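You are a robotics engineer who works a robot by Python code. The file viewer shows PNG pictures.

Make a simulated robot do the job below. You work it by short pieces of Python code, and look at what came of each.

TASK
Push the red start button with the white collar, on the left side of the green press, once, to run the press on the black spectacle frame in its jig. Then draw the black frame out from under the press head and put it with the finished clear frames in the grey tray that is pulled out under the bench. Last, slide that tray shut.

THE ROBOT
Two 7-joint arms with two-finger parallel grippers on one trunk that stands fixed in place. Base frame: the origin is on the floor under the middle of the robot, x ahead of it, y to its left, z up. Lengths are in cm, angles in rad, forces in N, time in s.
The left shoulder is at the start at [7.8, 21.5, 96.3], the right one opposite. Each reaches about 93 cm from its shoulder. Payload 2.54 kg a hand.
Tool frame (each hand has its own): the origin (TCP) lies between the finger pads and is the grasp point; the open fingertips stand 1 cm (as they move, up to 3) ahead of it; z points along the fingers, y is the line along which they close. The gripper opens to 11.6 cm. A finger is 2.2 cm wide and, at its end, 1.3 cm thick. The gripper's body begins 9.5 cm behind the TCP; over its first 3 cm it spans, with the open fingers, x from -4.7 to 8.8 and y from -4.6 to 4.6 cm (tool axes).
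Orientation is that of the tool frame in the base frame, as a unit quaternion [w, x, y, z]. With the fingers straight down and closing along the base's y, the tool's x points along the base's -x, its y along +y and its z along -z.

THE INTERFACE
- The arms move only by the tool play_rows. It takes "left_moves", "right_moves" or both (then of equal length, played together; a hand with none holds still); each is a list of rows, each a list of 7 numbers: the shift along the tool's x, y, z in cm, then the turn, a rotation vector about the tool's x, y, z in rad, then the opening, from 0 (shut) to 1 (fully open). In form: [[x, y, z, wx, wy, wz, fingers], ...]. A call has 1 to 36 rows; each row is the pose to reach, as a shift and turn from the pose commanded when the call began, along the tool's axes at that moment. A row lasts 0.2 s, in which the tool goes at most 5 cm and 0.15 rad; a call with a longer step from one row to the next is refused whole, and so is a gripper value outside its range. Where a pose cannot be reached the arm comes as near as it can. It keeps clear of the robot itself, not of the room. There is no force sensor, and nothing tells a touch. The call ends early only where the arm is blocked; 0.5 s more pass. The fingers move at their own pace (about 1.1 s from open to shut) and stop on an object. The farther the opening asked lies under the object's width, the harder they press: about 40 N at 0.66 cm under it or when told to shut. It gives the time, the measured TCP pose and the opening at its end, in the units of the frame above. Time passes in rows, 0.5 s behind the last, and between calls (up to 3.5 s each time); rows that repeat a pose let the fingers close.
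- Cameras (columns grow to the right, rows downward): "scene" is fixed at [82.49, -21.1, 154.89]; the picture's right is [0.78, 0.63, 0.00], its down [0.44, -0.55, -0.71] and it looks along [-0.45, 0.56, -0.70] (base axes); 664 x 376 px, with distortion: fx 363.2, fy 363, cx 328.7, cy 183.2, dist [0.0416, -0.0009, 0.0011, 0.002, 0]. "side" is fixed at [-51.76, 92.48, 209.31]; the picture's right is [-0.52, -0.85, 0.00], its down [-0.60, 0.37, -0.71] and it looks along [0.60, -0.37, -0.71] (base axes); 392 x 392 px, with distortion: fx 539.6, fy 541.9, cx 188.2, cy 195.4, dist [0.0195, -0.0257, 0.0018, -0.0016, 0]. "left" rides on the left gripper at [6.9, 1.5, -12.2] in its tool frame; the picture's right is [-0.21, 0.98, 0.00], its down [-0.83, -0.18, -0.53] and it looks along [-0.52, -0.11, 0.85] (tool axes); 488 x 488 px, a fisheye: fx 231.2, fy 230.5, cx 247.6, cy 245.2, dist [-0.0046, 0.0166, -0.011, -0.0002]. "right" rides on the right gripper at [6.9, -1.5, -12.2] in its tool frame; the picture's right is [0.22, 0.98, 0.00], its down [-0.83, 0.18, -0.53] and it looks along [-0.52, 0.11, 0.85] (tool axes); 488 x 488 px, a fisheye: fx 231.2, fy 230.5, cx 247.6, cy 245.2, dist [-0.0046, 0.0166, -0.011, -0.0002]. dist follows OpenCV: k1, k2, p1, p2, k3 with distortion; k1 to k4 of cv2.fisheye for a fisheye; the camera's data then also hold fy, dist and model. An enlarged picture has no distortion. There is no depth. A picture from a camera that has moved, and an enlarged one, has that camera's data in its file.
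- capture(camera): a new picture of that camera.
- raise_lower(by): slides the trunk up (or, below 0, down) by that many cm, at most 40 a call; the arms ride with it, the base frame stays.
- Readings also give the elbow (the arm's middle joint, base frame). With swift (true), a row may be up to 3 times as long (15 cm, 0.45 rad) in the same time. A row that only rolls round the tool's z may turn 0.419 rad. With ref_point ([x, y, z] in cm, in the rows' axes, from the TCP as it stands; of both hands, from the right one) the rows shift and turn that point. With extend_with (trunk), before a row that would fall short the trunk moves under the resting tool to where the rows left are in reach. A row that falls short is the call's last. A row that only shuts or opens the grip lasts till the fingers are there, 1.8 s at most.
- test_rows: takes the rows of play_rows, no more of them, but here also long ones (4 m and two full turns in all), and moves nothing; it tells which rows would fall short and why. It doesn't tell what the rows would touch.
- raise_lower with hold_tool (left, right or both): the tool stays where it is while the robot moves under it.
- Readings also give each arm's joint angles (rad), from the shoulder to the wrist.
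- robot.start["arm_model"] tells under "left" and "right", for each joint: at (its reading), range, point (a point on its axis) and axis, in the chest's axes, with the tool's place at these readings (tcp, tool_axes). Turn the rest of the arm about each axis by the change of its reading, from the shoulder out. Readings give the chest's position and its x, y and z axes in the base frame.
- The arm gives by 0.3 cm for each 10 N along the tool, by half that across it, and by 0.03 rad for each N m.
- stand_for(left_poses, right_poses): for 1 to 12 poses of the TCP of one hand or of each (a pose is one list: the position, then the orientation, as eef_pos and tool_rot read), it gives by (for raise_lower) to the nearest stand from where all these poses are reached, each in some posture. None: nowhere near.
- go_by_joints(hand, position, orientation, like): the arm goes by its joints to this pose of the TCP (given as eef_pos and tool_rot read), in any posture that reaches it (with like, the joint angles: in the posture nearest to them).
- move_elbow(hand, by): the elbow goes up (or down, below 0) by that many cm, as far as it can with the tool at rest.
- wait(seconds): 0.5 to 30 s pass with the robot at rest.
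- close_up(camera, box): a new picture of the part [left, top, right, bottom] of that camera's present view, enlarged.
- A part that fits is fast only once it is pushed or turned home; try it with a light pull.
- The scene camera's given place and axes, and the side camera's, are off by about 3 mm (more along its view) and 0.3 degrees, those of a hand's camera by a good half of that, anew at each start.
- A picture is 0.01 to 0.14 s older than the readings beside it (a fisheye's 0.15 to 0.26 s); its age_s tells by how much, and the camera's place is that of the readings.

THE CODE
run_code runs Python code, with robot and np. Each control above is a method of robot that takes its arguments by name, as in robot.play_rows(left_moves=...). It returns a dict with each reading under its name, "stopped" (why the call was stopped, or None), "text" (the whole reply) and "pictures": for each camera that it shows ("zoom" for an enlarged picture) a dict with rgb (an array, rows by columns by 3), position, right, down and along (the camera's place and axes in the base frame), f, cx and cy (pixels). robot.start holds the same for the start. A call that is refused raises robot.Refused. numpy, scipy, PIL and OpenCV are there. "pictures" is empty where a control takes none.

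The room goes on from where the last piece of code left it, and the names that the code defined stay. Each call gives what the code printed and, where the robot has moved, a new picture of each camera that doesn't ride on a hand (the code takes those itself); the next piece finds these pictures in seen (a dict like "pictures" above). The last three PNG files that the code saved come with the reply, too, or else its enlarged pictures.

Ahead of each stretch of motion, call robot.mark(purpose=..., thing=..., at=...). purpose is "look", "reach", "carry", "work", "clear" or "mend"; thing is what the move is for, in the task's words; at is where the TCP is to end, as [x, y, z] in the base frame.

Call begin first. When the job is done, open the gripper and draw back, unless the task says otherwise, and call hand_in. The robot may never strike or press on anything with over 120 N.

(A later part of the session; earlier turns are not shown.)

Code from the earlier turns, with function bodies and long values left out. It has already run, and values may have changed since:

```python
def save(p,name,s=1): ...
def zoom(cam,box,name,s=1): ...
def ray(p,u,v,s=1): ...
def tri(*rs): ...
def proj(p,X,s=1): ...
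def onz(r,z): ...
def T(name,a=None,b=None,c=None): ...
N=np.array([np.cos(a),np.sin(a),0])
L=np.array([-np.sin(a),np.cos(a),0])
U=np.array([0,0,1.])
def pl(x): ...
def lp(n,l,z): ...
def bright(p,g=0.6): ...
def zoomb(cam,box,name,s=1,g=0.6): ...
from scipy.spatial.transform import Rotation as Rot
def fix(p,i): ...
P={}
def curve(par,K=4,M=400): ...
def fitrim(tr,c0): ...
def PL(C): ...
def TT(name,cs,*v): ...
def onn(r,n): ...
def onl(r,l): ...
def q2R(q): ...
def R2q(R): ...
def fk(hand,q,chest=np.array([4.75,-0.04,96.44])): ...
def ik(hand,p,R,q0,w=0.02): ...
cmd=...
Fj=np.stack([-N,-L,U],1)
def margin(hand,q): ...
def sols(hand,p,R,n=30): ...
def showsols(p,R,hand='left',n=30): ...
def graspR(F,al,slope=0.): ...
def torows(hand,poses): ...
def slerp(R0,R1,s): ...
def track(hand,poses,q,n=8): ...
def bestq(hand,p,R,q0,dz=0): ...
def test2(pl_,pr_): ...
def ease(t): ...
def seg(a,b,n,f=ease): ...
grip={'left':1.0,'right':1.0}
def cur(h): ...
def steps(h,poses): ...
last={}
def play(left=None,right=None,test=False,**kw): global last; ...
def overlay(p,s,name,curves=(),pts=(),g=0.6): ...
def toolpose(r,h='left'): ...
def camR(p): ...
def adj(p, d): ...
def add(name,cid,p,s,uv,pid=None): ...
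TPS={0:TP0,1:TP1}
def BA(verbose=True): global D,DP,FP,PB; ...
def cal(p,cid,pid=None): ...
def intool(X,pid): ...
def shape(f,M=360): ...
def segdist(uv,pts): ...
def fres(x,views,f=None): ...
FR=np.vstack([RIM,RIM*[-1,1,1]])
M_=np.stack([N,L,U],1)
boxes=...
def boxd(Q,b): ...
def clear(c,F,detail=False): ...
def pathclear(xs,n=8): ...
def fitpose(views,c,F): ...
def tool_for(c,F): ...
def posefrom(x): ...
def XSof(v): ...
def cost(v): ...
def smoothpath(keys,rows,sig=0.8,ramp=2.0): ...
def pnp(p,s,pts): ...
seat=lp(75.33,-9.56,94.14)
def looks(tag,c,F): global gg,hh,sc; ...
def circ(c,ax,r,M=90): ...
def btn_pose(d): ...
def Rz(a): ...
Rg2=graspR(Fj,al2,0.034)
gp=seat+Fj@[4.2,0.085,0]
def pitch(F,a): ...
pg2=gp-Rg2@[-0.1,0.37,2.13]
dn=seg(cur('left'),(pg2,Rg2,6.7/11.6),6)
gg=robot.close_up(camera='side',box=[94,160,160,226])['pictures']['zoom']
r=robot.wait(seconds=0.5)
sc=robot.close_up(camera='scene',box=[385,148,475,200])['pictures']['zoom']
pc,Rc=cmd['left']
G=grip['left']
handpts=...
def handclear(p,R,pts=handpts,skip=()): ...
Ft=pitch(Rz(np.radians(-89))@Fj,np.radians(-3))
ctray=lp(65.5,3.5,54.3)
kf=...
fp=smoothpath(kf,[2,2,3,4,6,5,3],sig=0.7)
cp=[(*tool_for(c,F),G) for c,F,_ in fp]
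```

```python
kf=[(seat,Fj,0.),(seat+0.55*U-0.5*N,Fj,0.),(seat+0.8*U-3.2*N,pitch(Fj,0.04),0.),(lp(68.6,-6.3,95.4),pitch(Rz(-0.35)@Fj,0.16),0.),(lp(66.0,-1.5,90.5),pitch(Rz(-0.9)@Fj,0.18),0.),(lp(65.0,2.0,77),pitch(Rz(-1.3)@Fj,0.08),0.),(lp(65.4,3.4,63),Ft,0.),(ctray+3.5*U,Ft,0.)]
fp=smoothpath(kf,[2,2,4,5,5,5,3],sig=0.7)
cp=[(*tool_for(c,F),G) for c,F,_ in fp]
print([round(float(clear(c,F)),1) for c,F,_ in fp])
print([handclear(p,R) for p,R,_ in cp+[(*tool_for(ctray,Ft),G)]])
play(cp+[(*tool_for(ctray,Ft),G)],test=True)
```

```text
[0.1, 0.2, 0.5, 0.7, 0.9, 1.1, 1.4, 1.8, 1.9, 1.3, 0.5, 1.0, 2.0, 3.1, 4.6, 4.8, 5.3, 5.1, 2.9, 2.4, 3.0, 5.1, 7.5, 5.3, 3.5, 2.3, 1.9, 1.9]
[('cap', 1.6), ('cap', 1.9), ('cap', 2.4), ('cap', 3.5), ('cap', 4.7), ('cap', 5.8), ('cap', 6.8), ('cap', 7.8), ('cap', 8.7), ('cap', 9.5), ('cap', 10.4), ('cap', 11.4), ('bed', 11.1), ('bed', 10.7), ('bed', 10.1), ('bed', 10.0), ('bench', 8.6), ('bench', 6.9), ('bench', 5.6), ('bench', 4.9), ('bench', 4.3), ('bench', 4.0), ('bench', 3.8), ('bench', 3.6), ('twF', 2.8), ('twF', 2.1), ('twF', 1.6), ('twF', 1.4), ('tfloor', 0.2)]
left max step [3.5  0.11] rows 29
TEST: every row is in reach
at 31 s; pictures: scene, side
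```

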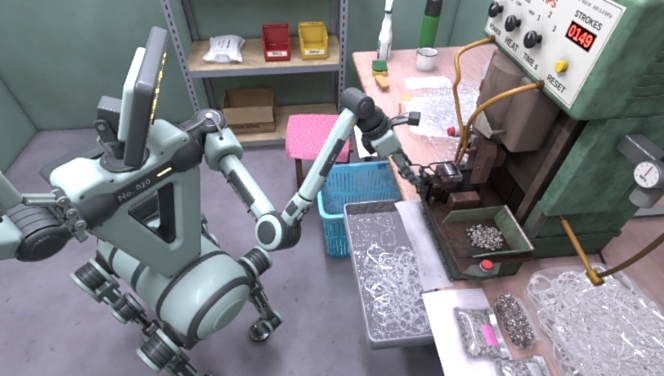

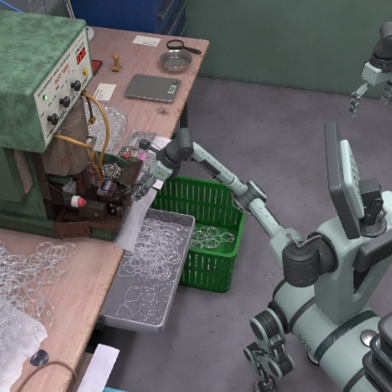

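```python
kf[3]=(lp(68.3,-6.0,95.6),pitch(Rz(-0.35)@Fj,0.18),0.);kf[4]=(lp(65.8,-0.8,92),pitch(Rz(-0.9)@Fj,0.2),0.)
fp=smoothpath(kf,[2,2,4,5,5,5,3],sig=0.7)
cp=[(*tool_for(c,F),G) for c,F,_ in fp]
cl=[round(float(clear(c,F)),1) for c,F,_ in fp];print(cl)
if min(cl[5:])>=1.1:
    robot.mark(purpose='carry',thing='black spectacle frame, out of the press into the grey tray',at=[float(v) for v in tool_for(ctray,Ft)[0]])
    r=play(cp)
    if r:
        c4=ctray+3.5*U
        hh=robot.capture(camera='left')['pictures']['left'];save(bright(hh,0.8),'h14.png',2)
        gg=robot.close_up(camera='side',box=[100,255,190,345])['pictures']['zoom']
        overlay(cal(gg,'side'),2.5,'g14.png',[c4+FR[::6]@Ft.T],g=0.9)
        sc=robot.close_up(camera='scene',box=[320,185,440,265])['pictures']['zoom']
        overlay(cal(sc,'scene'),2,'s14.png',[c4+FR[::6]@Ft.T],g=1)
```

```text
[0.1, 0.2, 0.5, 0.7, 0.9, 1.2, 1.6, 2.1, 2.3, 2.0, 1.5, 1.7, 2.5, 3.4, 4.7, 5.2, 5.4, 5.4, 3.0, 2.4, 3.0, 5.1, 7.5, 5.3, 3.5, 2.3, 1.9, 1.9]
left max step [2.96 0.11] rows 28
left at [65.75  8.68 59.78] err [ 0.1  -0.08 -0.1 ] rot err 0.006 width 5.16 q [1.653, 0.311, 2.101, 1.695, 1.778, 1.531, -2.779] elbow [40.64, 33.62, 97.83]
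stopped None t 37.3 chest [4.7, -0.02, 96.13]
at 37 s; pictures: scene, side, h14.png, g14.png, s14.png
```

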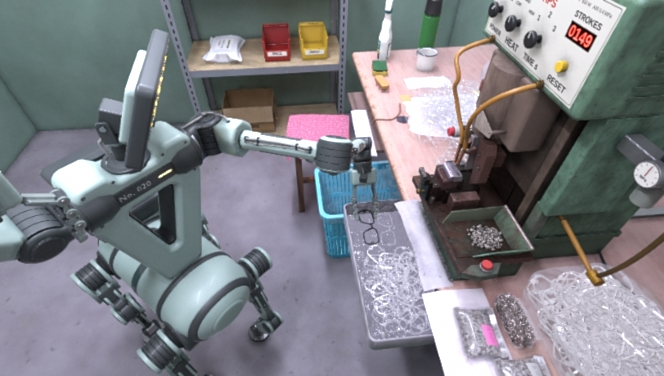

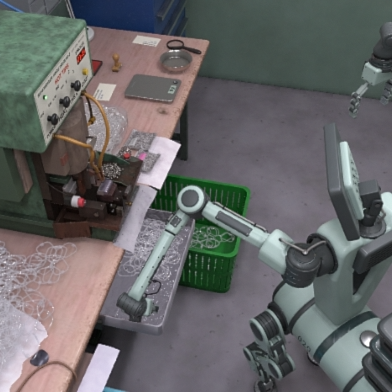

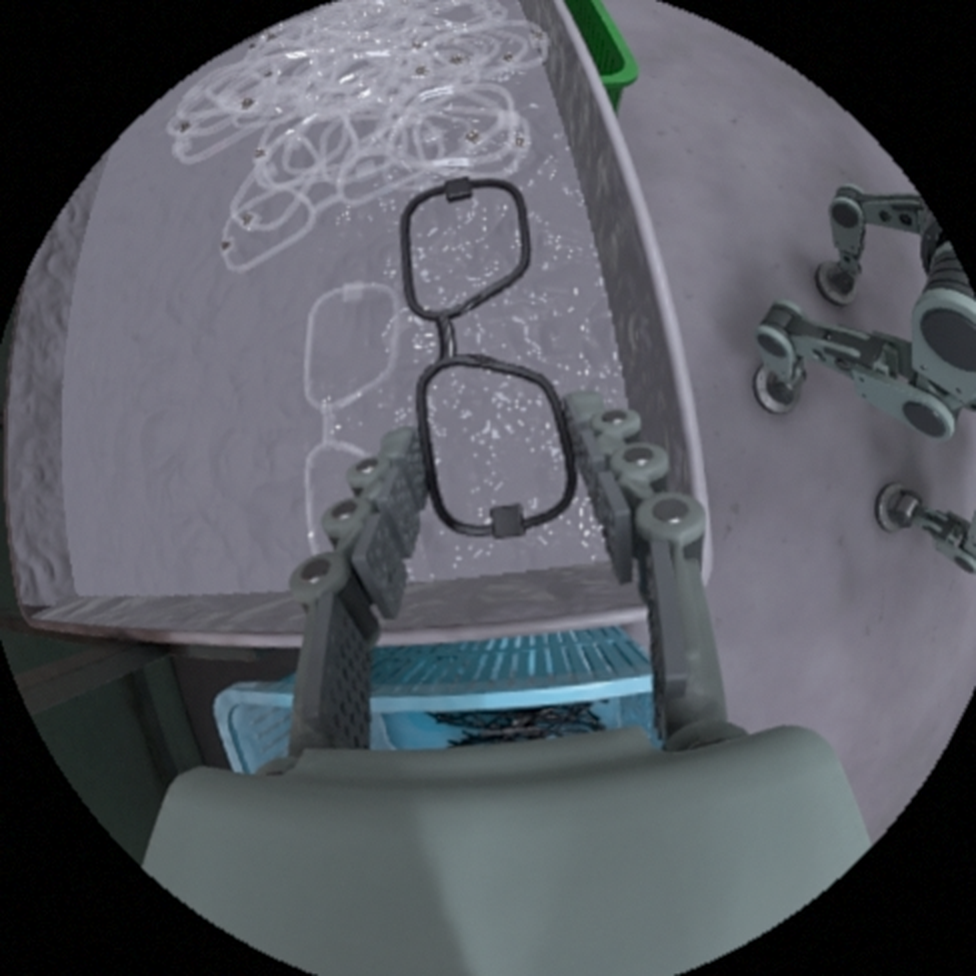

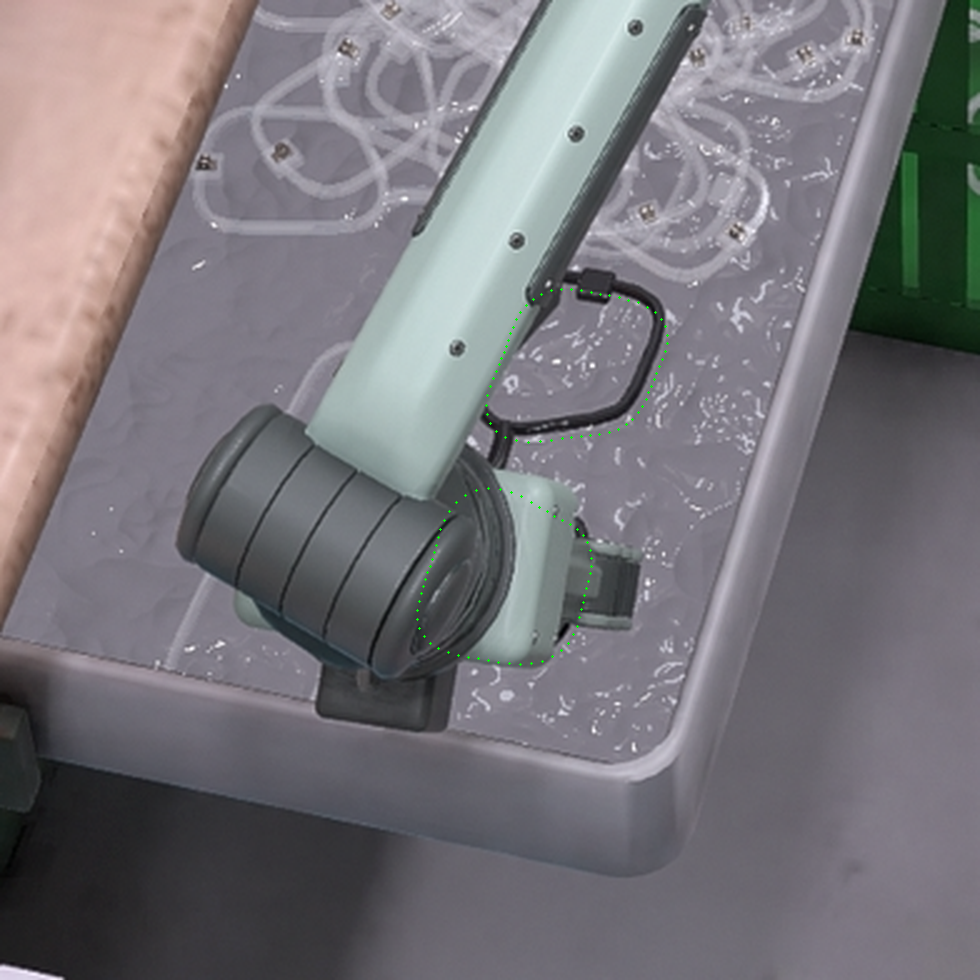

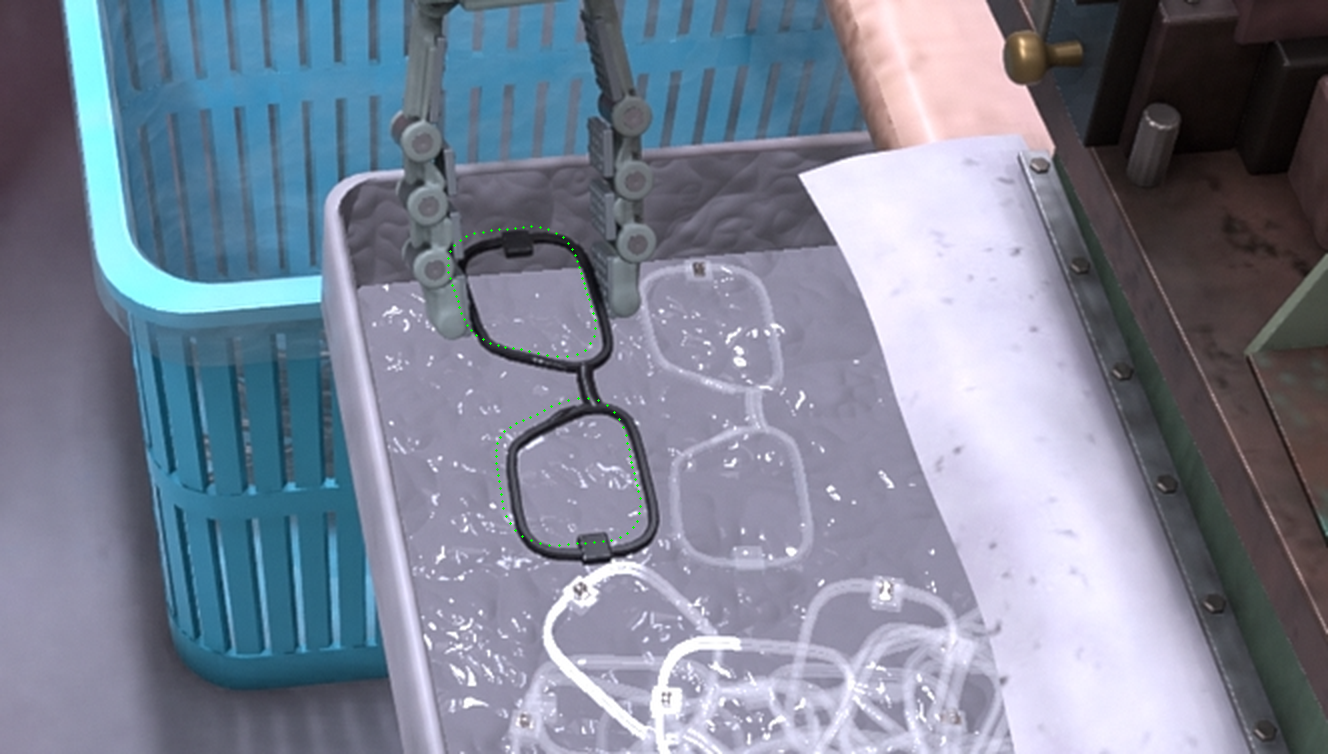

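```python
TPS[8]=toolpose(last);DP[8]=np.zeros(6)
gs,ss=cal(gg,'side'),cal(sc,'scene');hc=cal(hh,'left',8)
cs=[(ss,2),(gs,2.5),(hc,2)]
x=TT('black padA',cs[:2],(594,545),(596,284));print('expected',pl(c4+Ft@[-6.8,0.14,0.15]))
PB['black padA']=x
PB['hg1']=TT('hg1',cs[:2],(581,591),(647,212));PB['hg2']=TT('hg2',cs[:2],(885,590),(282,151))
PB['clear pad']=P['clear pad'];PB['clear bridge']=P['clear bridge']
hc=pnp(hc,2,{'black padA':(458,187),'clear pad':(353,291),'clear bridge':(329,425),'hg2':(248,218),'hg1':(472,135)})
fc4,F4=fitpose([(-1,ss,2,[(570,412),(530,432),(513,460),(515,510),(530,545),(560,555),(630,549),(650,525),(646,480),(632,430),(615,410)]),(1,ss,2,[(490,243),(550,234),(578,248),(594,290),(606,335),(598,362),(570,366),(520,355),(487,340),(472,305)]),
(-1,gs,2.5,[(565,279),(630,289),(655,308),(658,335),(643,380),(622,410),(575,422),(520,428),(490,417)]),
(-1,hc,2,[(430,195),(408,215),(406,260),(412,300),(435,316),(480,300),(520,270),(525,230),(515,192),(490,182)]),(1,hc,2,[(445,362),(425,380),(424,430),(435,490),(455,525),(485,530),(545,517),(568,490),(565,440),(550,390),(520,372)])],c4,Ft)
print('clear frame near side',[pl(onz(ray(ss,*uv,2),53.7)).round(1).tolist() for uv in[(643,295),(652,340),(668,365),(675,470),(679,530)]])
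print('floor edges',[pl(onz(ray(hc,*uv,2),53.3)).round(1).tolist() for uv in[(75,595),(63,400),(100,200),(400,583),(610,330),(575,180)]])
print('back rim',[pl(onz(ray(hc,*uv,2),58.5)).round(1).tolist() for uv in[(25,615),(6,450)]])
h15=zoomb('left',[0,270,130,400],'h15.png',2,0.45)
```

```text
black padA [65.85 -3.78 57.59] [0.02 0.02]
expected [65.48 -3.3  57.59]
hg1 [64.83 -6.24 58.45] [0.02 0.02]
hg2 [76.34 -6.47 57.39] [0.77 0.77]
pnp [-0.01 -0.13  0.03] [0.5  0.14 1.03] px [-1.  3.  2. -1. -0.  1.  1. -2. -1. -1.]
rms 0.062 centre [65.93  3.06 57.77] axes [[-0.    1.    0.05]
 [-1.   -0.   -0.  ]
 [-0.   -0.05  1.  ]]
clear frame near side [[71.0, 10.5, 53.7], [70.9, 8.2, 53.7], [71.2, 6.9, 53.7], [70.4, 2.0, 53.7], [70.0, -0.7, 53.7]]
floor edges [[99.8, 12.0, 53.3], [99.3, -3.2, 53.3], [98.3, -22.4, 53.3], [71.7, 12.5, 53.3], [60.3, 2.3, 53.3], [60.1, -6.6, 53.3]]
back rim [[99.7, 12.6, 58.5], [100.2, 0.9, 58.5]]
h15.png (488, 488, 3) 240.9 516.4 -28.8
at 37 s; pictures: h15.png
```

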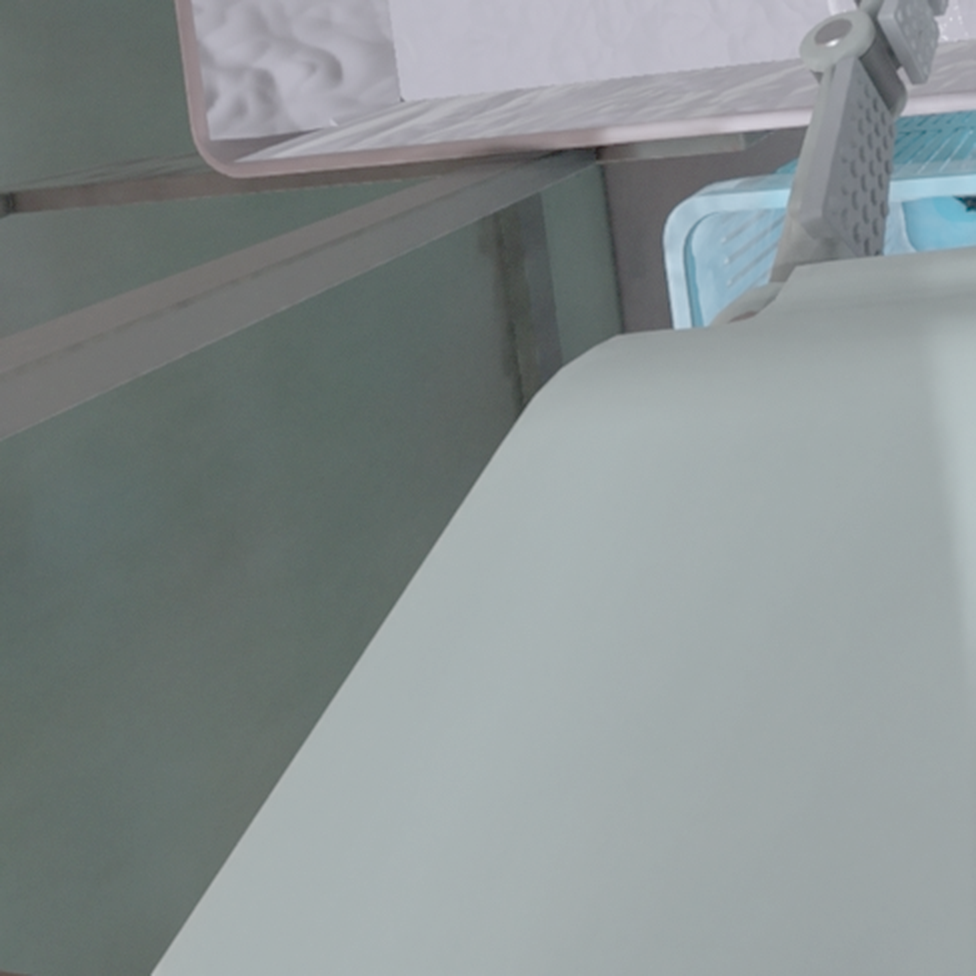

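```python
pc,Rc=cmd['left']
cT=Rc.T@(fc4-pc);FT=Rc.T@F4
ctray=lp(65.65,3.45,54.35);Ft=pitch(F4,np.radians(-1))
pe,Re=tool_for(ctray,Ft)
r=play(seg(cur('left'),(pe,Re,G),5)+[(pe,Re,6.2/11.6)]*2)
hh=robot.capture(camera='left')['pictures']['left'];save(bright(hh,0.8),'h16.png',2)
sc=robot.close_up(camera='scene',box=[320,185,440,265])['pictures']['zoom']
overlay(cal(sc,'scene'),2,'s16.png',[lp(65.65,3.45,53.7)+FR[::6]@pitch(F4,np.radians(3)).T],g=1)
```

```text
left max step [1.04 0.01] rows 7
left at [65.38  9.14 56.52] err [ 0.    0.03 -0.04] rot err 0.0051 width 6.14 q [1.588, 0.325, 2.157, 1.66, 1.82, 1.487, -2.796] elbow [40.63, 34.25, 95.26]
stopped None t 39.2 chest [4.7, -0.03, 96.13]
at 39 s; pictures: scene, side, h16.png, s16.png
```

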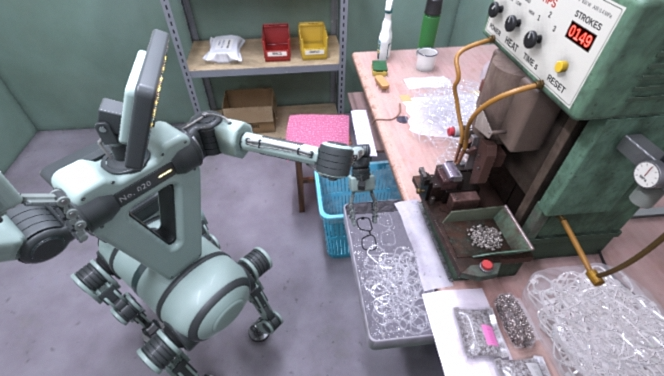

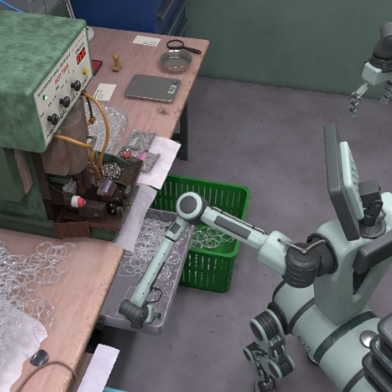

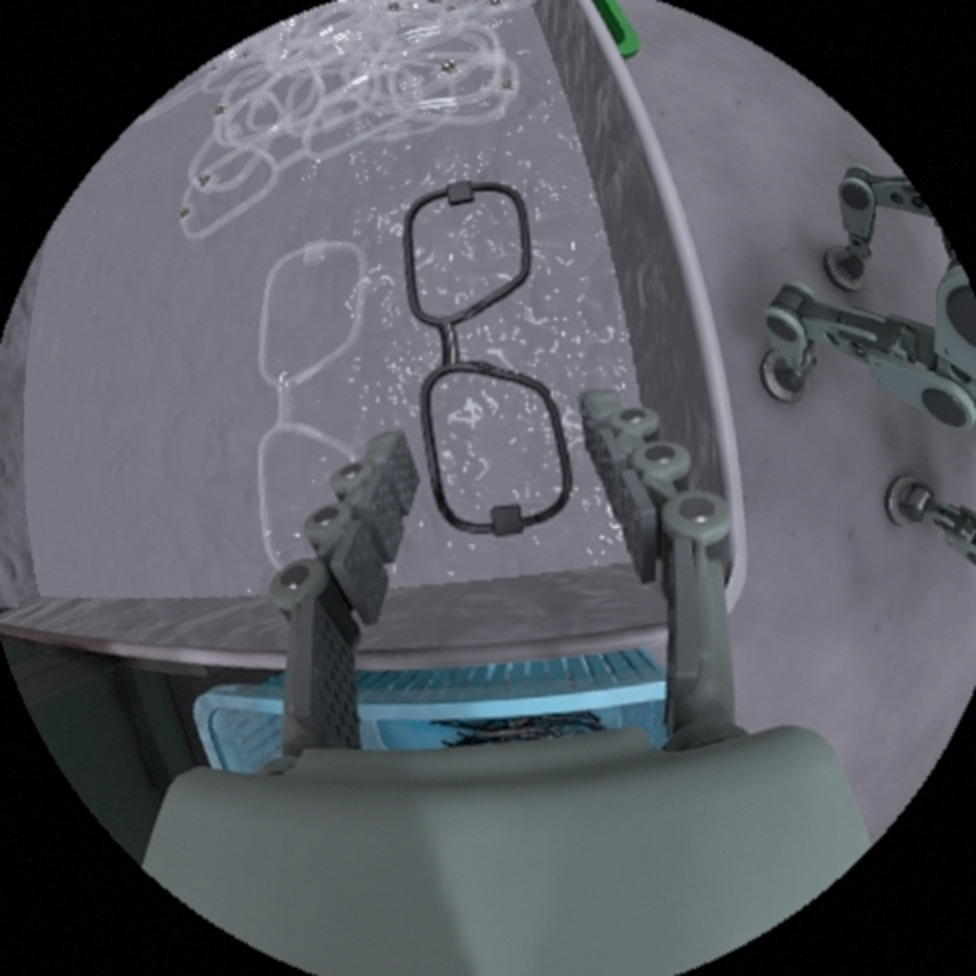

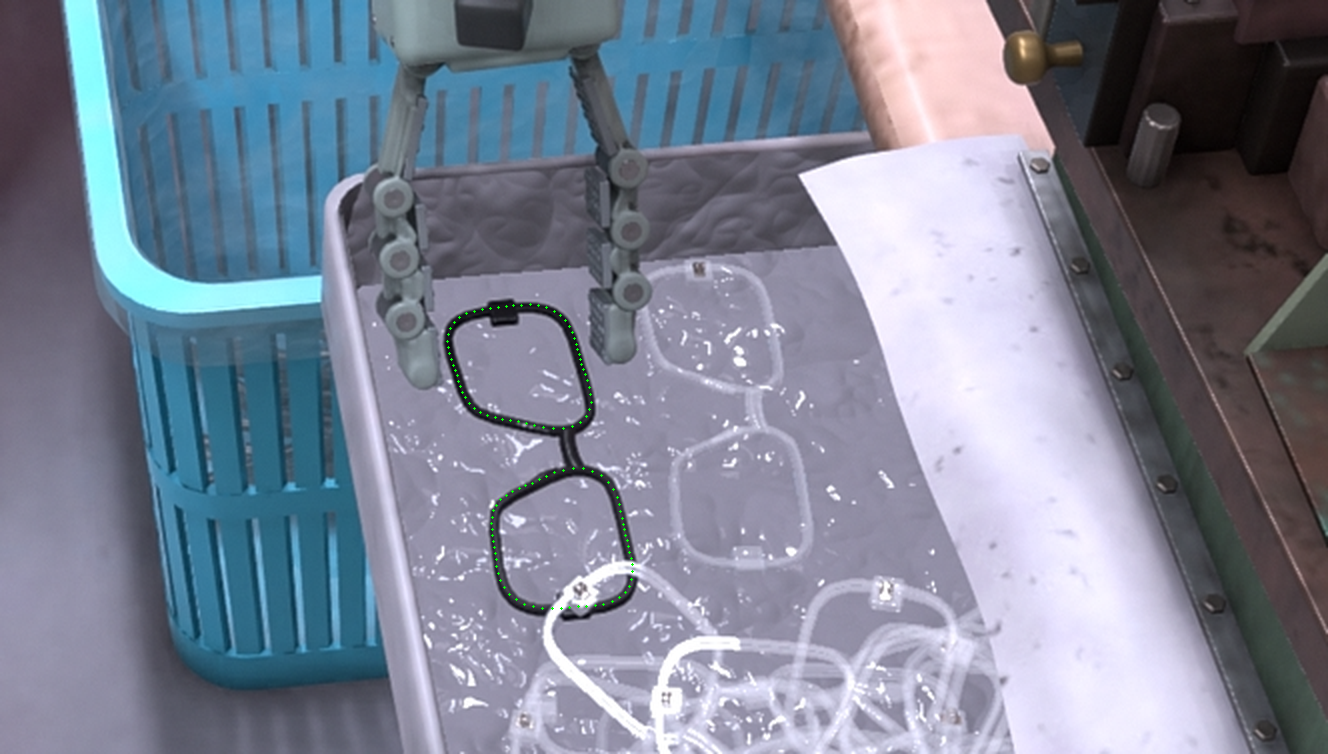

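```python
def pushR(psi,th,rho):
    psi,th,rho=np.radians([psi,th,rho])
    z=np.cos(th)*(np.cos(psi)*N-np.sin(psi)*L)-np.sin(th)*U
    x=U-(U@z)*z;x/=np.linalg.norm(x);R=np.stack([x,np.cross(z,x),z],1)
    return R@Rot.from_rotvec([0,0,rho]).as_matrix()
pc,Rc=cmd['left']
closedpts=np.array([[x,y,z] for x in(-1.15,1.15) for y in(-1.3,1.3) for z in(2.6,1.3)]+[[x,y,z] for x in(-1.2,1.2) for y in(-2.1,2.1) for z in(0,-2.5,-5)]+list(handpts[-(54+8):]))
def pushkeys(Rp,l):
    tip=lambda n,z=56.0: lp(n,l,z)-2.6*Rp[:,2]
    return [cur('left'),(pc+lp(0,1.0,7.5),Rc,grip['left']),(lp(55,(l+9)/2,65),slerp(Rc,Rp,0.5),0.2),(tip(54.5,58.5),slerp(Rc,Rp,0.95),0.),(tip(56),Rp,0.)],tip
for psi,th,rho,l in((0,20,0,-8),(10,25,0,-8),(10,25,45,-8),(10,25,80,-8),(15,30,60,-6),(0,15,45,-8)):
    Rp=pushR(psi,th,rho);keys,tip=pushkeys(Rp,l)
    print(psi,th,rho,'turn',np.degrees(Rot.from_matrix(Rp@Rc.T).magnitude()).round(),[handclear(tip(n),Rp,closedpts,('twF','twL','tfloor')) for n in(74,78,82)])
    q=np.array(last['left_joint angles'])
    for p,R,_ in keys[1:]+[(tip(68),Rp,0),(tip(80),Rp,0)]:
        q,ep,er=ik('left',p,R,q)
        if p is keys[-1][0]: print('   ',q,round(ep,2),fk('left',q)[2][3])
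    print('   ',q,round(ep,2),fk('left',q)[2][3])
    r=robot.test_rows(left_moves=torows('left',smoothpath(keys,[4,5,5,2])+[(tip(n),Rp,0.) for n in(62,70,78,84)]));print('   ',r['text'])
```

```text
0 20 0 turn 94.0 [('paper', 7.6), ('paper', 4.7), ('bench', 2.0)]
    [ 1.84 -0.4   2.56  2.31  2.86  0.95 -1.88] 4.96 [ 39.67   8.81 103.51]
    [ 1.29 -0.4   1.93  1.56  2.86  0.43 -1.26] 3.31 [39.2   9.52 86.58]
    left hand would fall short: row 11, 12, 13, 14, 15, 16, 17, 18, 19, 20, 21, 22 (row 11: joint 3, 4, 5 at its end (1 is at the shoulder); short by 1.1 cm and 0.07 rad; another posture of the arm reaches the last pose; with extend_with the robot looks for a place from which the rows are in reach)
10 25 0 turn 83.0 [('paper', 6.0), ('paper', 3.5), ('bench', 0.8)]
    [ 1.76 -0.22  2.57  2.33  2.86  1.32 -2.2 ] 4.25 [ 41.86  14.9  101.2 ]
    [ 1.75  0.11  2.57  1.71  2.86  0.89 -2.31] 1.73 [ 42.18  26.24 100.96]
    left hand would fall short: row 12, 13, 14, 15, 16, 17, 18, 19, 20, 21, 22 (row 12: joint 3, 4, 5 at its end (1 is at the shoulder); short by 1.7 cm and 0.105 rad; another posture of the arm reaches the last pose; with extend_with the robot looks for a place from which the rows are in reach)
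10 25 45 turn 63.0 [('paper', 7.9), ('bench', 5.3), ('bench', 3.4)]
    [ 1.76 -0.22  2.57  2.33  2.86  1.32 -2.99] 4.25 [ 41.86  14.91 101.19]
    [ 1.73  0.04  2.51  1.7   2.86  0.86 -3.  ] 1.69 [ 42.49  24.19 100.27]
    left hand would fall short: row 12, 13, 14, 15, 16, 17, 18, 19, 20, 21, 22 (row 12: joint 4, 5, 7 at its end (1 is at the shoulder); short by 2.2 cm and 0.105 rad; another posture of the arm reaches the last pose; with extend_with the robot looks for a place from which the rows are in reach)
10 25 80 turn 65.0 [('paper', 9.4), ('bench', 6.8), ('bench', 4.6)]
    [ 1.6  -0.4   2.38  2.27  2.86  1.26 -3.  ] 5.52 [40.54  9.06 95.94]
    [ 1.27 -0.4   1.88  1.67  2.86  0.7  -2.75] 1.78 [39.03  9.55 86.02]
    left hand would fall short: row 11, 12, 13, 14, 15, 16, 17, 18, 19, 20, 21, 22 (row 11: joint 2, 4, 7 at its end (1 is at the shoulder); short by 2.1 cm and 0.122 rad; another posture of the arm reaches the last pose; with extend_with the robot looks for a place from which the rows are in reach)
15 30 60 turn 56.0 [('paper', 7.1), ('bench', 4.5), ('bench', 2.4)]
    [ 1.67 -0.4   2.44  2.35  2.86  1.26 -3.  ] 3.2 [40.46  8.98 98.2 ]
    [ 1.58 -0.12  2.29  1.73  2.86  0.9  -3.  ] 1.05 [42.68 18.62 95.49]
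    left hand would fall short: row 12, 13, 14, 15, 16, 17, 18, 19, 20, 21, 22 (row 12: joint 2, 4, 5, 7 at its end (1 is at the shoulder); short by 1.2 cm and 0.052 rad; another posture of the arm reaches the last pose; with extend_with the robot looks for a place from which the rows are in reach)
0 15 45 turn 77.0 [('paper', 10.3), ('bench', 7.8), ('bench', 5.3)]
    [ 1.82 -0.4   2.53  2.31  2.86  1.01 -2.68] 5.5 [ 39.82   8.85 102.86]
    [ 0.36 -0.4   0.89  1.59  2.75  0.22 -0.92] 0.02 [20.36  9.22 66.1 ]
    left hand would fall short: row 11, 12, 13, 14, 15, 16, 17, 18, 19, 20, 21, 22 (row 11: joint 4, 5, 7 at its end (1 is at the shoulder); short by 2.1 cm and 0.122 rad; another posture of the arm reaches the last pose; with extend_with the robot looks for a place from which the rows are in reach)
at 39 s; pictures: scene, side
```

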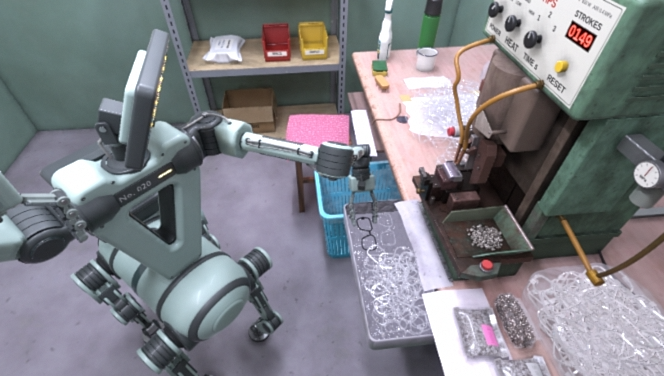

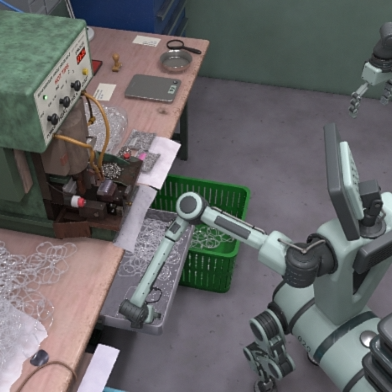

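```python
res_=[]
for l in (4,-3):
  for psi in (15,30,40):
    for th in (20,30,40):
      for rho in (0,30):
        Rp=pushR(psi,th,rho);keys,tip=pushkeys(Rp,l)
        hcl=[handclear(tip(n),Rp,closedpts,('twF','twL','tfloor'))[1] for n in(78,82)]
        if hcl[0]<2: continue
        r=robot.test_rows(left_moves=torows('left',smoothpath(keys,[4,5,5,2])+[(tip(n),Rp,0.) for n in(62,70,78,83)]))
        print(l,psi,th,rho,hcl,r['text'][:135])
```

```text
4 15 20 0 [5.0, 1.7] left hand would fall short: row 13, 14, 15, 16, 17, 18, 19, 20, 21, 22 (row 13: joint 3 at its end (1 is at the shoulder); short by 1.1
4 15 20 30 [6.2, 3.4] left hand would fall short: row 12, 13, 14, 15, 16, 17, 18, 19, 20, 21, 22 (row 12: joint 5, 7 at its end (1 is at the shoulder); short
4 15 30 0 [2.5, 0.2] left hand would fall short: row 14, 15, 16, 17, 18, 19, 20, 21, 22 (row 14: joint 3, 4, 5 at its end (1 is at the shoulder); short by 1
4 15 30 30 [3.9, 1.0] left hand would fall short: row 13, 14, 15, 16, 17, 18, 19, 20, 21, 22 (row 13: joint 4, 5, 7 at its end (1 is at the shoulder); short 
4 30 20 0 [4.1, 1.6] left hand would fall short: row 14, 15, 16, 17, 18, 19, 20, 21 (row 14: joint 3, 6, 7 at its end (1 is at the shoulder); short by 1.3 c
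4 30 20 30 [5.3, 3.4] left hand would fall short: row 11, 12, 13, 14, 15, 16, 17, 18, 19, 20, 21 (row 11: joint 6, 7 at its end (1 is at the shoulder); short
4 30 30 30 [3.2, 1.1] left hand would fall short: row 14, 15, 16, 17, 18, 19, 20 (row 14: joint 5, 6, 7 at its end (1 is at the shoulder); short by 0.8 cm an
4 40 20 0 [3.2, 1.6] left hand would fall short: row 13, 14, 15, 16, 17, 18, 19 (row 13: joint 6, 7 at its end (1 is at the shoulder); short by 1.3 cm and 0
4 40 20 30 [4.7, 3.1] left hand would fall short: row 10, 11, 12, 13, 14, 15, 16, 17, 18, 19, 20 (row 10: joint 6, 7 at its end (1 is at the shoulder); short
4 40 30 30 [2.8, 0.8] left hand would fall short: row 12, 13, 14, 15, 16, 17, 18, 19 (row 12: joint 6, 7 at its end (1 is at the shoulder); short by 1.1 cm a
-3 15 20 0 [4.7, 1.7] left hand would fall short: row 12, 13, 14, 15, 16, 17, 18, 19, 20, 21, 22 (row 12: joint 3, 5 at its end (1 is at the shoulder); short
-3 15 20 30 [6.1, 3.4] left hand would fall short: row 12, 13, 14, 15, 16, 17, 18, 19, 20, 21, 22 (row 12: joint 4, 5, 7 at its end (1 is at the shoulder); sh
-3 15 30 0 [2.5, 0.2] left hand would fall short: row 13, 14, 15, 16, 17, 18, 19, 20, 21, 22 (row 13: joint 3, 4, 5 at its end (1 is at the shoulder); short 
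-3 15 30 30 [3.7, 1.0] left hand would fall short: row 13, 14, 15, 16, 17, 18, 19, 20, 21, 22 (row 13: joint 4, 5, 7 at its end (1 is at the shoulder); short 
-3 30 20 0 [4.1, 1.6] left hand would fall short: row 13, 14, 15, 16, 17, 18, 19, 20, 21, 22 (row 13: joint 3, 5, 6 at its end (1 is at the shoulder); short 
-3 30 20 30 [5.3, 3.4] left hand would fall short: row 13, 14, 15, 16, 17, 18, 19, 20, 21, 22 (row 13: joint 5, 7 at its end (1 is at the shoulder); short by 
-3 30 30 30 [3.2, 1.1] left hand would fall short: row 13, 14, 15, 16, 17, 18, 19, 20, 21 (row 13: joint 5, 7 at its end (1 is at the shoulder); short by 0.3 
-3 40 20 0 [3.2, 1.6] left hand would fall short: row 14, 15, 16, 17, 18, 19, 20 (row 14: joint 3, 7 at its end (1 is at the shoulder); short by 1.5 cm and 0
-3 40 20 30 [4.7, 3.1] left hand would fall short: row 12, 13, 14, 15, 16, 17, 18, 19, 20, 21 (row 12: joint 6, 7 at its end (1 is at the shoulder); short by 
-3 40 30 30 [2.8, 0.8] left hand would fall short: row 14, 15, 16, 17, 18, 19, 20 (row 14: joint 5, 7 at its end (1 is at the shoulder); short by 0.7 cm and 0
at 39 s; pictures: scene, side
```

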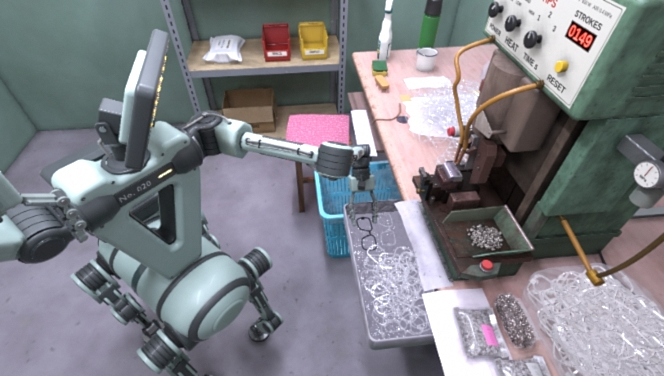

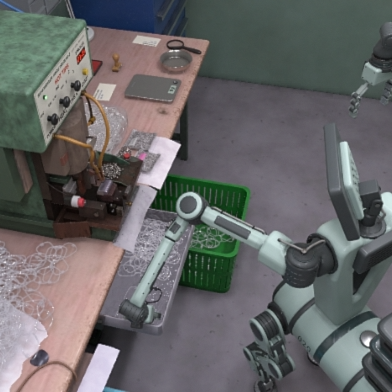

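```python
tipsph=np.array([[x,y,z] for x in(-1.0,1.0) for y in(-1.2,1.2) for z in(2.6,)])
def pushpose(n,R,l,z=56.0):
    k=np.argmax((tipsph@R.T)@N);v=R@np.array([tipsph[k][0],0,2.6])
    p=lp(n,l,z)-v;p=p+N*(n-((p+tipsph@R.T)@N).max());return p
def pushplan(l,A,Bq):
    Ra,Rz_=pushR(*A),pushR(*Bq)
    def at(n):
        R=slerp(Ra,Rz_,float(np.clip((n-58)/(76-58),0,1)));return (pushpose(n,R,l),R,0.)
    keys=[cur('left'),(pc+lp(0,0.8,7.5),Rc,grip['left']),(lp(55,(l+9)/2,65.5),slerp(Rc,Ra,0.6),0.15),(pushpose(54.8,Ra,l,58.5),Ra,0.),at(56.5)]
    return keys,at
for l in (3,-5):
  for A,Bq in (((20,55,0),(20,25,0)),((30,55,0),(30,25,0)),((30,60,-15),(30,25,0)),((35,50,-15),(35,22,-15)),((20,62,-20),(25,22,-20)),((10,62,0),(15,25,0))):
        keys,at=pushplan(l,A,Bq)
        hcl=[handclear(*at(n)[:2],closedpts,('twF','twL','tfloor'))[1] for n in(66,72,78,82)]
        r=robot.test_rows(left_moves=torows('left',smoothpath(keys,[4,5,5,2])+[at(n) for n in(60,63,66,70,74,78,83)]))
        q=np.array(last['left_joint angles']);mg=[]
        for p,R,_ in keys[1:]+[at(n) for n in(60,66,72,78)]:
            q,ep,er=ik('left',p,R,q);mg.append(round(float(margin('left',q).min()),2))
        print(l,A,Bq,hcl,r['text'][:110],mg,q)
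```

```text
3 (20, 55, 0) (20, 25, 0) [11.5, 8.7, 4.6, 1.7] left hand would fall short: row 21, 22, 23, 24, 25 (row 21: joint 3, 5 at its end (1 is at the shoulder); shor [0.22, 0.1, 0.0, 0.0, 0.01, 0.0, 0.0, 0.0] [ 1.63  0.33  2.57  1.8   2.86  1.32 -2.54]
3 (30, 55, 0) (30, 25, 0) [11.9, 8.4, 4.1, 1.7] every row is in reach [0.22, 0.13, 0.03, 0.03, 0.06, 0.05, 0.02, 0.0] [ 1.56  0.36  2.57  1.75  2.83  1.44 -2.59]
3 (30, 60, -15) (30, 25, 0) [10.8, 8.0, 4.1, 1.7] every row is in reach [0.22, 0.14, 0.05, 0.06, 0.08, 0.08, 0.01, 0.0] [ 1.53  0.33  2.54  1.75  2.86  1.45 -2.55]
3 (35, 50, -15) (35, 22, -15) [11.8, 7.8, 3.7, 1.7] every row is in reach [0.22, 0.15, 0.01, 0.0, 0.02, 0.01, 0.0, 0.0] [ 1.51  0.4   2.57  1.69  2.78  1.53 -2.35]
3 (20, 62, -20) (25, 22, -20) [10.1, 7.9, 4.5, 1.6] left hand would fall short: row 22, 23, 24, 25 (row 22: joint 3, 5 at its end (1 is at the shoulder); short by [0.22, 0.11, 0.02, 0.01, 0.03, 0.02, 0.0, 0.0] [ 1.57  0.35  2.57  1.76  2.86  1.43 -2.21]
3 (10, 62, 0) (15, 25, 0) [9.9, 7.8, 4.7, 1.8] left hand would fall short: row 21, 22, 23, 24, 25 (row 21: joint 2, 5 at its end (1 is at the shoulder); shor [0.22, 0.09, 0.02, 0.01, 0.05, 0.0, 0.0, 0.0] [ 1.67  0.33  2.57  1.82  2.86  1.26 -2.51]
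-5 (20, 55, 0) (20, 25, 0) [9.9, 6.8, 4.4, 1.7] left hand would fall short: row 15, 16, 17, 18, 19, 20, 21, 22, 23, 24, 25 (row 15: joint 2, 3, 5 at its end ( [0.22, 0.08, 0.0, 0.0, 0.0, 0.0, 0.0, 0.0] [ 1.67  0.18  2.57  1.78  2.86  1.19 -2.46]
-5 (30, 55, 0) (30, 25, 0) [9.7, 6.5, 4.1, 1.7] left hand would fall short: row 21, 22, 23, 24, 25 (row 21: joint 3, 5 at its end (1 is at the shoulder); shor [0.22, 0.12, 0.0, 0.01, 0.02, 0.0, 0.0, 0.0] [ 1.6   0.2   2.57  1.75  2.86  1.32 -2.54]
-5 (30, 60, -15) (30, 25, 0) [8.6, 6.1, 4.1, 1.7] left hand would fall short: row 22, 23, 24, 25 (row 22: joint 3, 5 at its end (1 is at the shoulder); short by [0.22, 0.13, 0.0, 0.01, 0.05, 0.0, 0.0, 0.0] [ 1.6   0.2   2.57  1.75  2.86  1.32 -2.54]
-5 (35, 50, -15) (35, 22, -15) [9.6, 7.0, 3.7, 1.7] left hand would fall short: row 22, 23, 24 (row 22: joint 3, 5 at its end (1 is at the shoulder); short by 3.9 [0.22, 0.13, 0.0, 0.0, 0.0, 0.0, 0.0, 0.0] [ 1.55  0.22  2.57  1.71  2.86  1.43 -2.3 ]
-5 (20, 62, -20) (25, 22, -20) [8.5, 6.5, 4.4, 1.6] left hand would fall short: row 16, 21, 22, 23, 24, 25 (row 16: joint 2, 3 at its end (1 is at the shoulder);  [0.22, 0.1, 0.0, 0.0, 0.04, 0.0, 0.0, 0.0] [ 1.62  0.2   2.57  1.75  2.86  1.31 -2.15]
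-5 (10, 62, 0) (15, 25, 0) [8.9, 6.5, 4.5, 1.8] left hand would fall short: row 15, 16, 17, 18, 20, 21, 22, 23, 24, 25 (row 15: joint 2, 3 at its end (1 is at [0.22, 0.08, 0.0, 0.0, 0.0, 0.0, 0.0, 0.0] [ 1.7   0.17  2.57  1.79  2.86  1.11 -2.41]
at 39 s; pictures: scene, side
```

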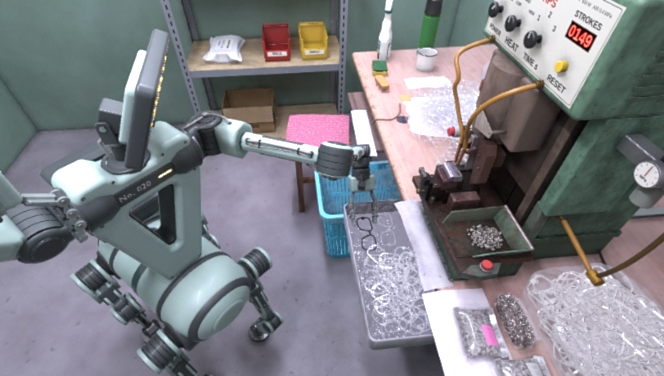

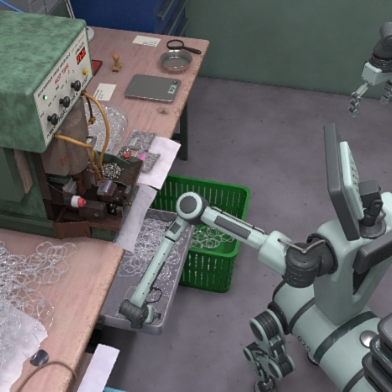

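```python
for A,l in(((10,25,0),0),):
    R=pushR(*A)
    for n in(56.5,79):
        print(A,n);showsols(pushpose(n,R,l),R,n=24)
for dz in(0,-10,-18):
  for l,A,Bq in((3,(35,55,-15),(35,25,-15)),(3,(42,55,-20),(42,22,-20)),(6,(38,58,-20),(38,22,-20))):
    keys,at=pushplan(l,A,Bq);q=np.array(last['left_joint angles']);mg=[]
    for p,R,_ in keys[1:]+[at(n) for n in(60,66,72,78,82)]:
        q,e=bestq('left',p,R,q,dz);mg.append(round(float(margin('left',q).min()),2))
    print(dz,l,A,Bq,mg,q)
```

```text
(10, 25, 0) 56.5
   [-0.61  0.88 -0.38  2.26 -0.78 -1.29 -1.41] elbow [-3.82 47.89 76.53] margin 0.25
   [-0.58  0.91 -0.41  2.26 -0.77 -1.32 -1.38] elbow [-2.87 48.66 77.03] margin 0.25
   [-0.46  1.04 -0.59  2.26 -0.73 -1.42 -1.27] elbow [ 1.01 51.1  78.97] margin 0.25
   [ 0.34  1.24 -1.51  2.26 -0.57 -1.65 -0.97] elbow [12.21 53.91 83.95] margin 0.25
   [ 0.36  1.24 -1.54  2.26 -0.56 -1.66 -0.96] elbow [12.49 53.92 84.07] margin 0.25
   [ 0.43  1.24 -1.62  2.26 -0.55 -1.67 -0.94] elbow [13.21 53.91 84.36] margin 0.25
   [ 0.53  1.24 -1.73  2.26 -0.53 -1.69 -0.91] elbow [14.21 53.88 84.76] margin 0.25
   [ 0.92  1.18 -2.18  2.26 -0.45 -1.76 -0.77] elbow [18.92 53.19 86.57] margin 0.25
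   [ 1.01  1.15 -2.27  2.26 -0.42 -1.78 -0.73] elbow [20.2  52.86 87.04] margin 0.23
   [ 1.24  1.03 -2.57  2.26 -0.31 -1.84 -0.57] elbow [25.11 50.93 88.75] margin 0.0
   [-0.68 -0.14  0.23  2.26  2.54  0.55  0.71] elbow [-12.71  17.06  68.32] margin 0.25
   [-0.61 -0.37  0.37  2.26  2.86  0.44  0.23] elbow [-9.58  9.42 68.45] margin 0.0
   [-0.71 -0.02  0.16  2.26  2.45  0.62  0.9 ] elbow [-13.55  21.21  68.6 ] margin 0.25
   [-0.71 -0.    0.16  2.26  2.44  0.63  0.92] elbow [-13.6   21.63  68.64] margin 0.25
   [-0.72  0.06  0.12  2.26  2.4   0.67  1.  ] elbow [-13.79  23.75  68.88] margin 0.25
   [-0.66  0.78 -0.28  2.26  2.34  1.21  1.65] elbow [-6.28 45.55 75.19] margin 0.25
   [-0.44  1.05 -0.62  2.26  2.42  1.43  1.88] elbow [ 1.45 51.33 79.19] margin 0.25
(10, 25, 0) 79
   [ 0.3  -0.31  1.04  1.79  0.25 -0.7   2.4 ] elbow [18.8  12.55 64.39] margin 0.09
   [ 0.56 -0.4   1.35  1.79  0.33 -0.77  2.02] elbow [25.56  9.58 68.68] margin 0.0
   [ 0.56 -0.4   1.35  1.79  0.33 -0.77  2.02] elbow [25.56  9.58 68.68] margin 0.0
   [ 0.94 -0.4   1.8   1.79  0.36 -0.9   1.55] elbow [34.19  9.59 76.72] margin 0.0
   [-0.14  1.14 -0.45  1.79 -0.35 -0.93 -1.35] elbow [ 7.47 52.97 81.07] margin 0.72
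   [ 0.43  1.32 -1.2   1.79 -0.32 -1.02 -1.05] elbow [12.75 54.94 87.32] margin 0.72
   [ 0.68  1.34 -1.49  1.79 -0.3  -1.04 -0.99] elbow [14.19 55.05 88.73] margin 0.72
   [ 0.74  1.34 -1.56  1.79 -0.3  -1.04 -0.97] elbow [14.52 55.05 89.04] margin 0.72
   [ 1.04  1.33 -1.91  1.79 -0.28 -1.06 -0.89] elbow [16.31 54.96 90.65] margin 0.65
   [ 1.19  1.31 -2.09  1.79 -0.27 -1.08 -0.84] elbow [17.32 54.82 91.5 ] margin 0.48
   [ 1.55  1.2  -2.57  1.79 -0.23 -1.12 -0.67] elbow [21.39 53.7  94.53] margin 0.0
   [ 1.55  1.2  -2.57  1.79 -0.23 -1.12 -0.67] elbow [21.39 53.7  94.53] margin 0.0
   [ 0.38 -0.34  1.13  1.79 -2.86  0.72 -0.87] elbow [20.89 11.38 65.54] margin 0.0
   [ 0.39 -0.35  1.15  1.79 -2.86  0.73 -0.9 ] elbow [21.38 11.14 65.84] margin 0.01
   [-0.25  0.97 -0.19  1.79  2.79  0.87  1.56] elbow [ 4.56 50.05 76.4 ] margin 0.08
   [ 1.41 -0.15  2.36  1.79 -2.86  1.07 -2.19] elbow [41.87 17.67 89.33] margin 0.0
0 3 (35, 55, -15) (35, 25, -15) [0.22, 0.15, 0.05, 0.15, 0.19, 0.14, 0.08, 0.06, 0.09] [ 1.5   0.37  2.48  1.58  2.77  1.41 -2.21]
0 3 (42, 55, -20) (42, 22, -20) [0.22, 0.18, 0.09, 0.18, 0.23, 0.18, 0.12, 0.09, 0.11] [ 1.42  0.41  2.46  1.48  2.72  1.53 -2.11]
0 6 (38, 58, -20) (38, 22, -20) [0.22, 0.18, 0.08, 0.17, 0.26, 0.19, 0.11, 0.07, 0.09] [ 1.42  0.45  2.47  1.51  2.73  1.52 -2.12]
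-10 3 (35, 55, -15) (35, 25, -15) [0.41, 0.08, 0.0, 0.0, 0.06, 0.21, 0.24, 0.2, 0.23] [ 1.77  0.33  2.34  1.79  2.61  1.42 -2.18]
-10 3 (42, 55, -20) (42, 22, -20) [0.41, 0.11, 0.0, 0.01, 0.1, 0.26, 0.26, 0.22, 0.24] [ 1.71  0.39  2.32  1.71  2.55  1.55 -2.11]
-10 6 (38, 58, -20) (38, 22, -20) [0.41, 0.12, 0.0, 0.02, 0.1, 0.25, 0.26, 0.21, 0.24] [ 1.73  0.44  2.33  1.73  2.55  1.53 -2.13]
-18 3 (35, 55, -15) (35, 25, -15) [0.49, 0.1, 0.0, 0.0, 0.0, 0.13, 0.28, 0.33, 0.35] [ 1.98  0.28  2.21  1.9   2.47  1.39 -2.13]
-18 3 (42, 55, -20) (42, 22, -20) [0.49, 0.13, 0.0, 0.0, 0.04, 0.18, 0.35, 0.33, 0.35] [ 1.95  0.36  2.21  1.83  2.39  1.51 -2.09]
-18 6 (38, 58, -20) (38, 22, -20) [0.49, 0.14, 0.0, 0.0, 0.05, 0.17, 0.33, 0.34, 0.35] [ 1.99  0.42  2.21  1.85  2.39  1.48 -2.12]
at 39 s; pictures: none, as the robot has not moved
```

```python
TPS[9]=toolpose(last);DP[9]=np.zeros(6)
h17=zoomb('left',[0,270,130,400],'h17.png',2,0.45)
h18=zoomb('left',[0,290,50,340],'h18.png',2,0.45)
hc15=cal(h15,'left',8)
for uv in[(10,205),(10,195),(200,160),(200,195),(400,180),(600,150),(745,140)]:
    rr_=ray(hc15,*uv,2);print(uv,'l14',pl(onl(rr_,14.0)),'l15',pl(onl(rr_,15.0)))
print('tray corner',pl(onz(ray(hc15,212,168,2),58.5)))
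k5=zoomb('side',[75,305,125,355],'k5.png',2,0.5)
```

```text
h17.png (488, 488, 3) 240.9 516.4 -28.8
h18.png (488, 488, 3) 259.7 556.8 -69.2
(10, 205) l14 [105.45  14.    60.48] l15 [114.08  15.    57.68]
(10, 195) l14 [108.88  14.    59.34] l15 [118.23  15.    56.31]
(200, 160) l14 [104.68  14.    56.92] l15 [113.14  15.    53.38]
(200, 195) l14 [94.91 14.   61.08] l15 [101.34  15.    58.41]
(400, 180) l14 [86.52 14.   61.24] l15 [91.19 15.   58.6 ]
(600, 150) l14 [80.68 14.   60.11] l15 [84.12 15.   57.24]
(745, 140) l14 [75.38 14.   60.35] l15 [77.72 15.   57.52]
tray corner [100.33  13.92  58.5 ]
k5.png (392, 392, 3) 4239.6 886.5 -853.2
at 39 s; pictures: h17.png, h18.png, k5.png
```

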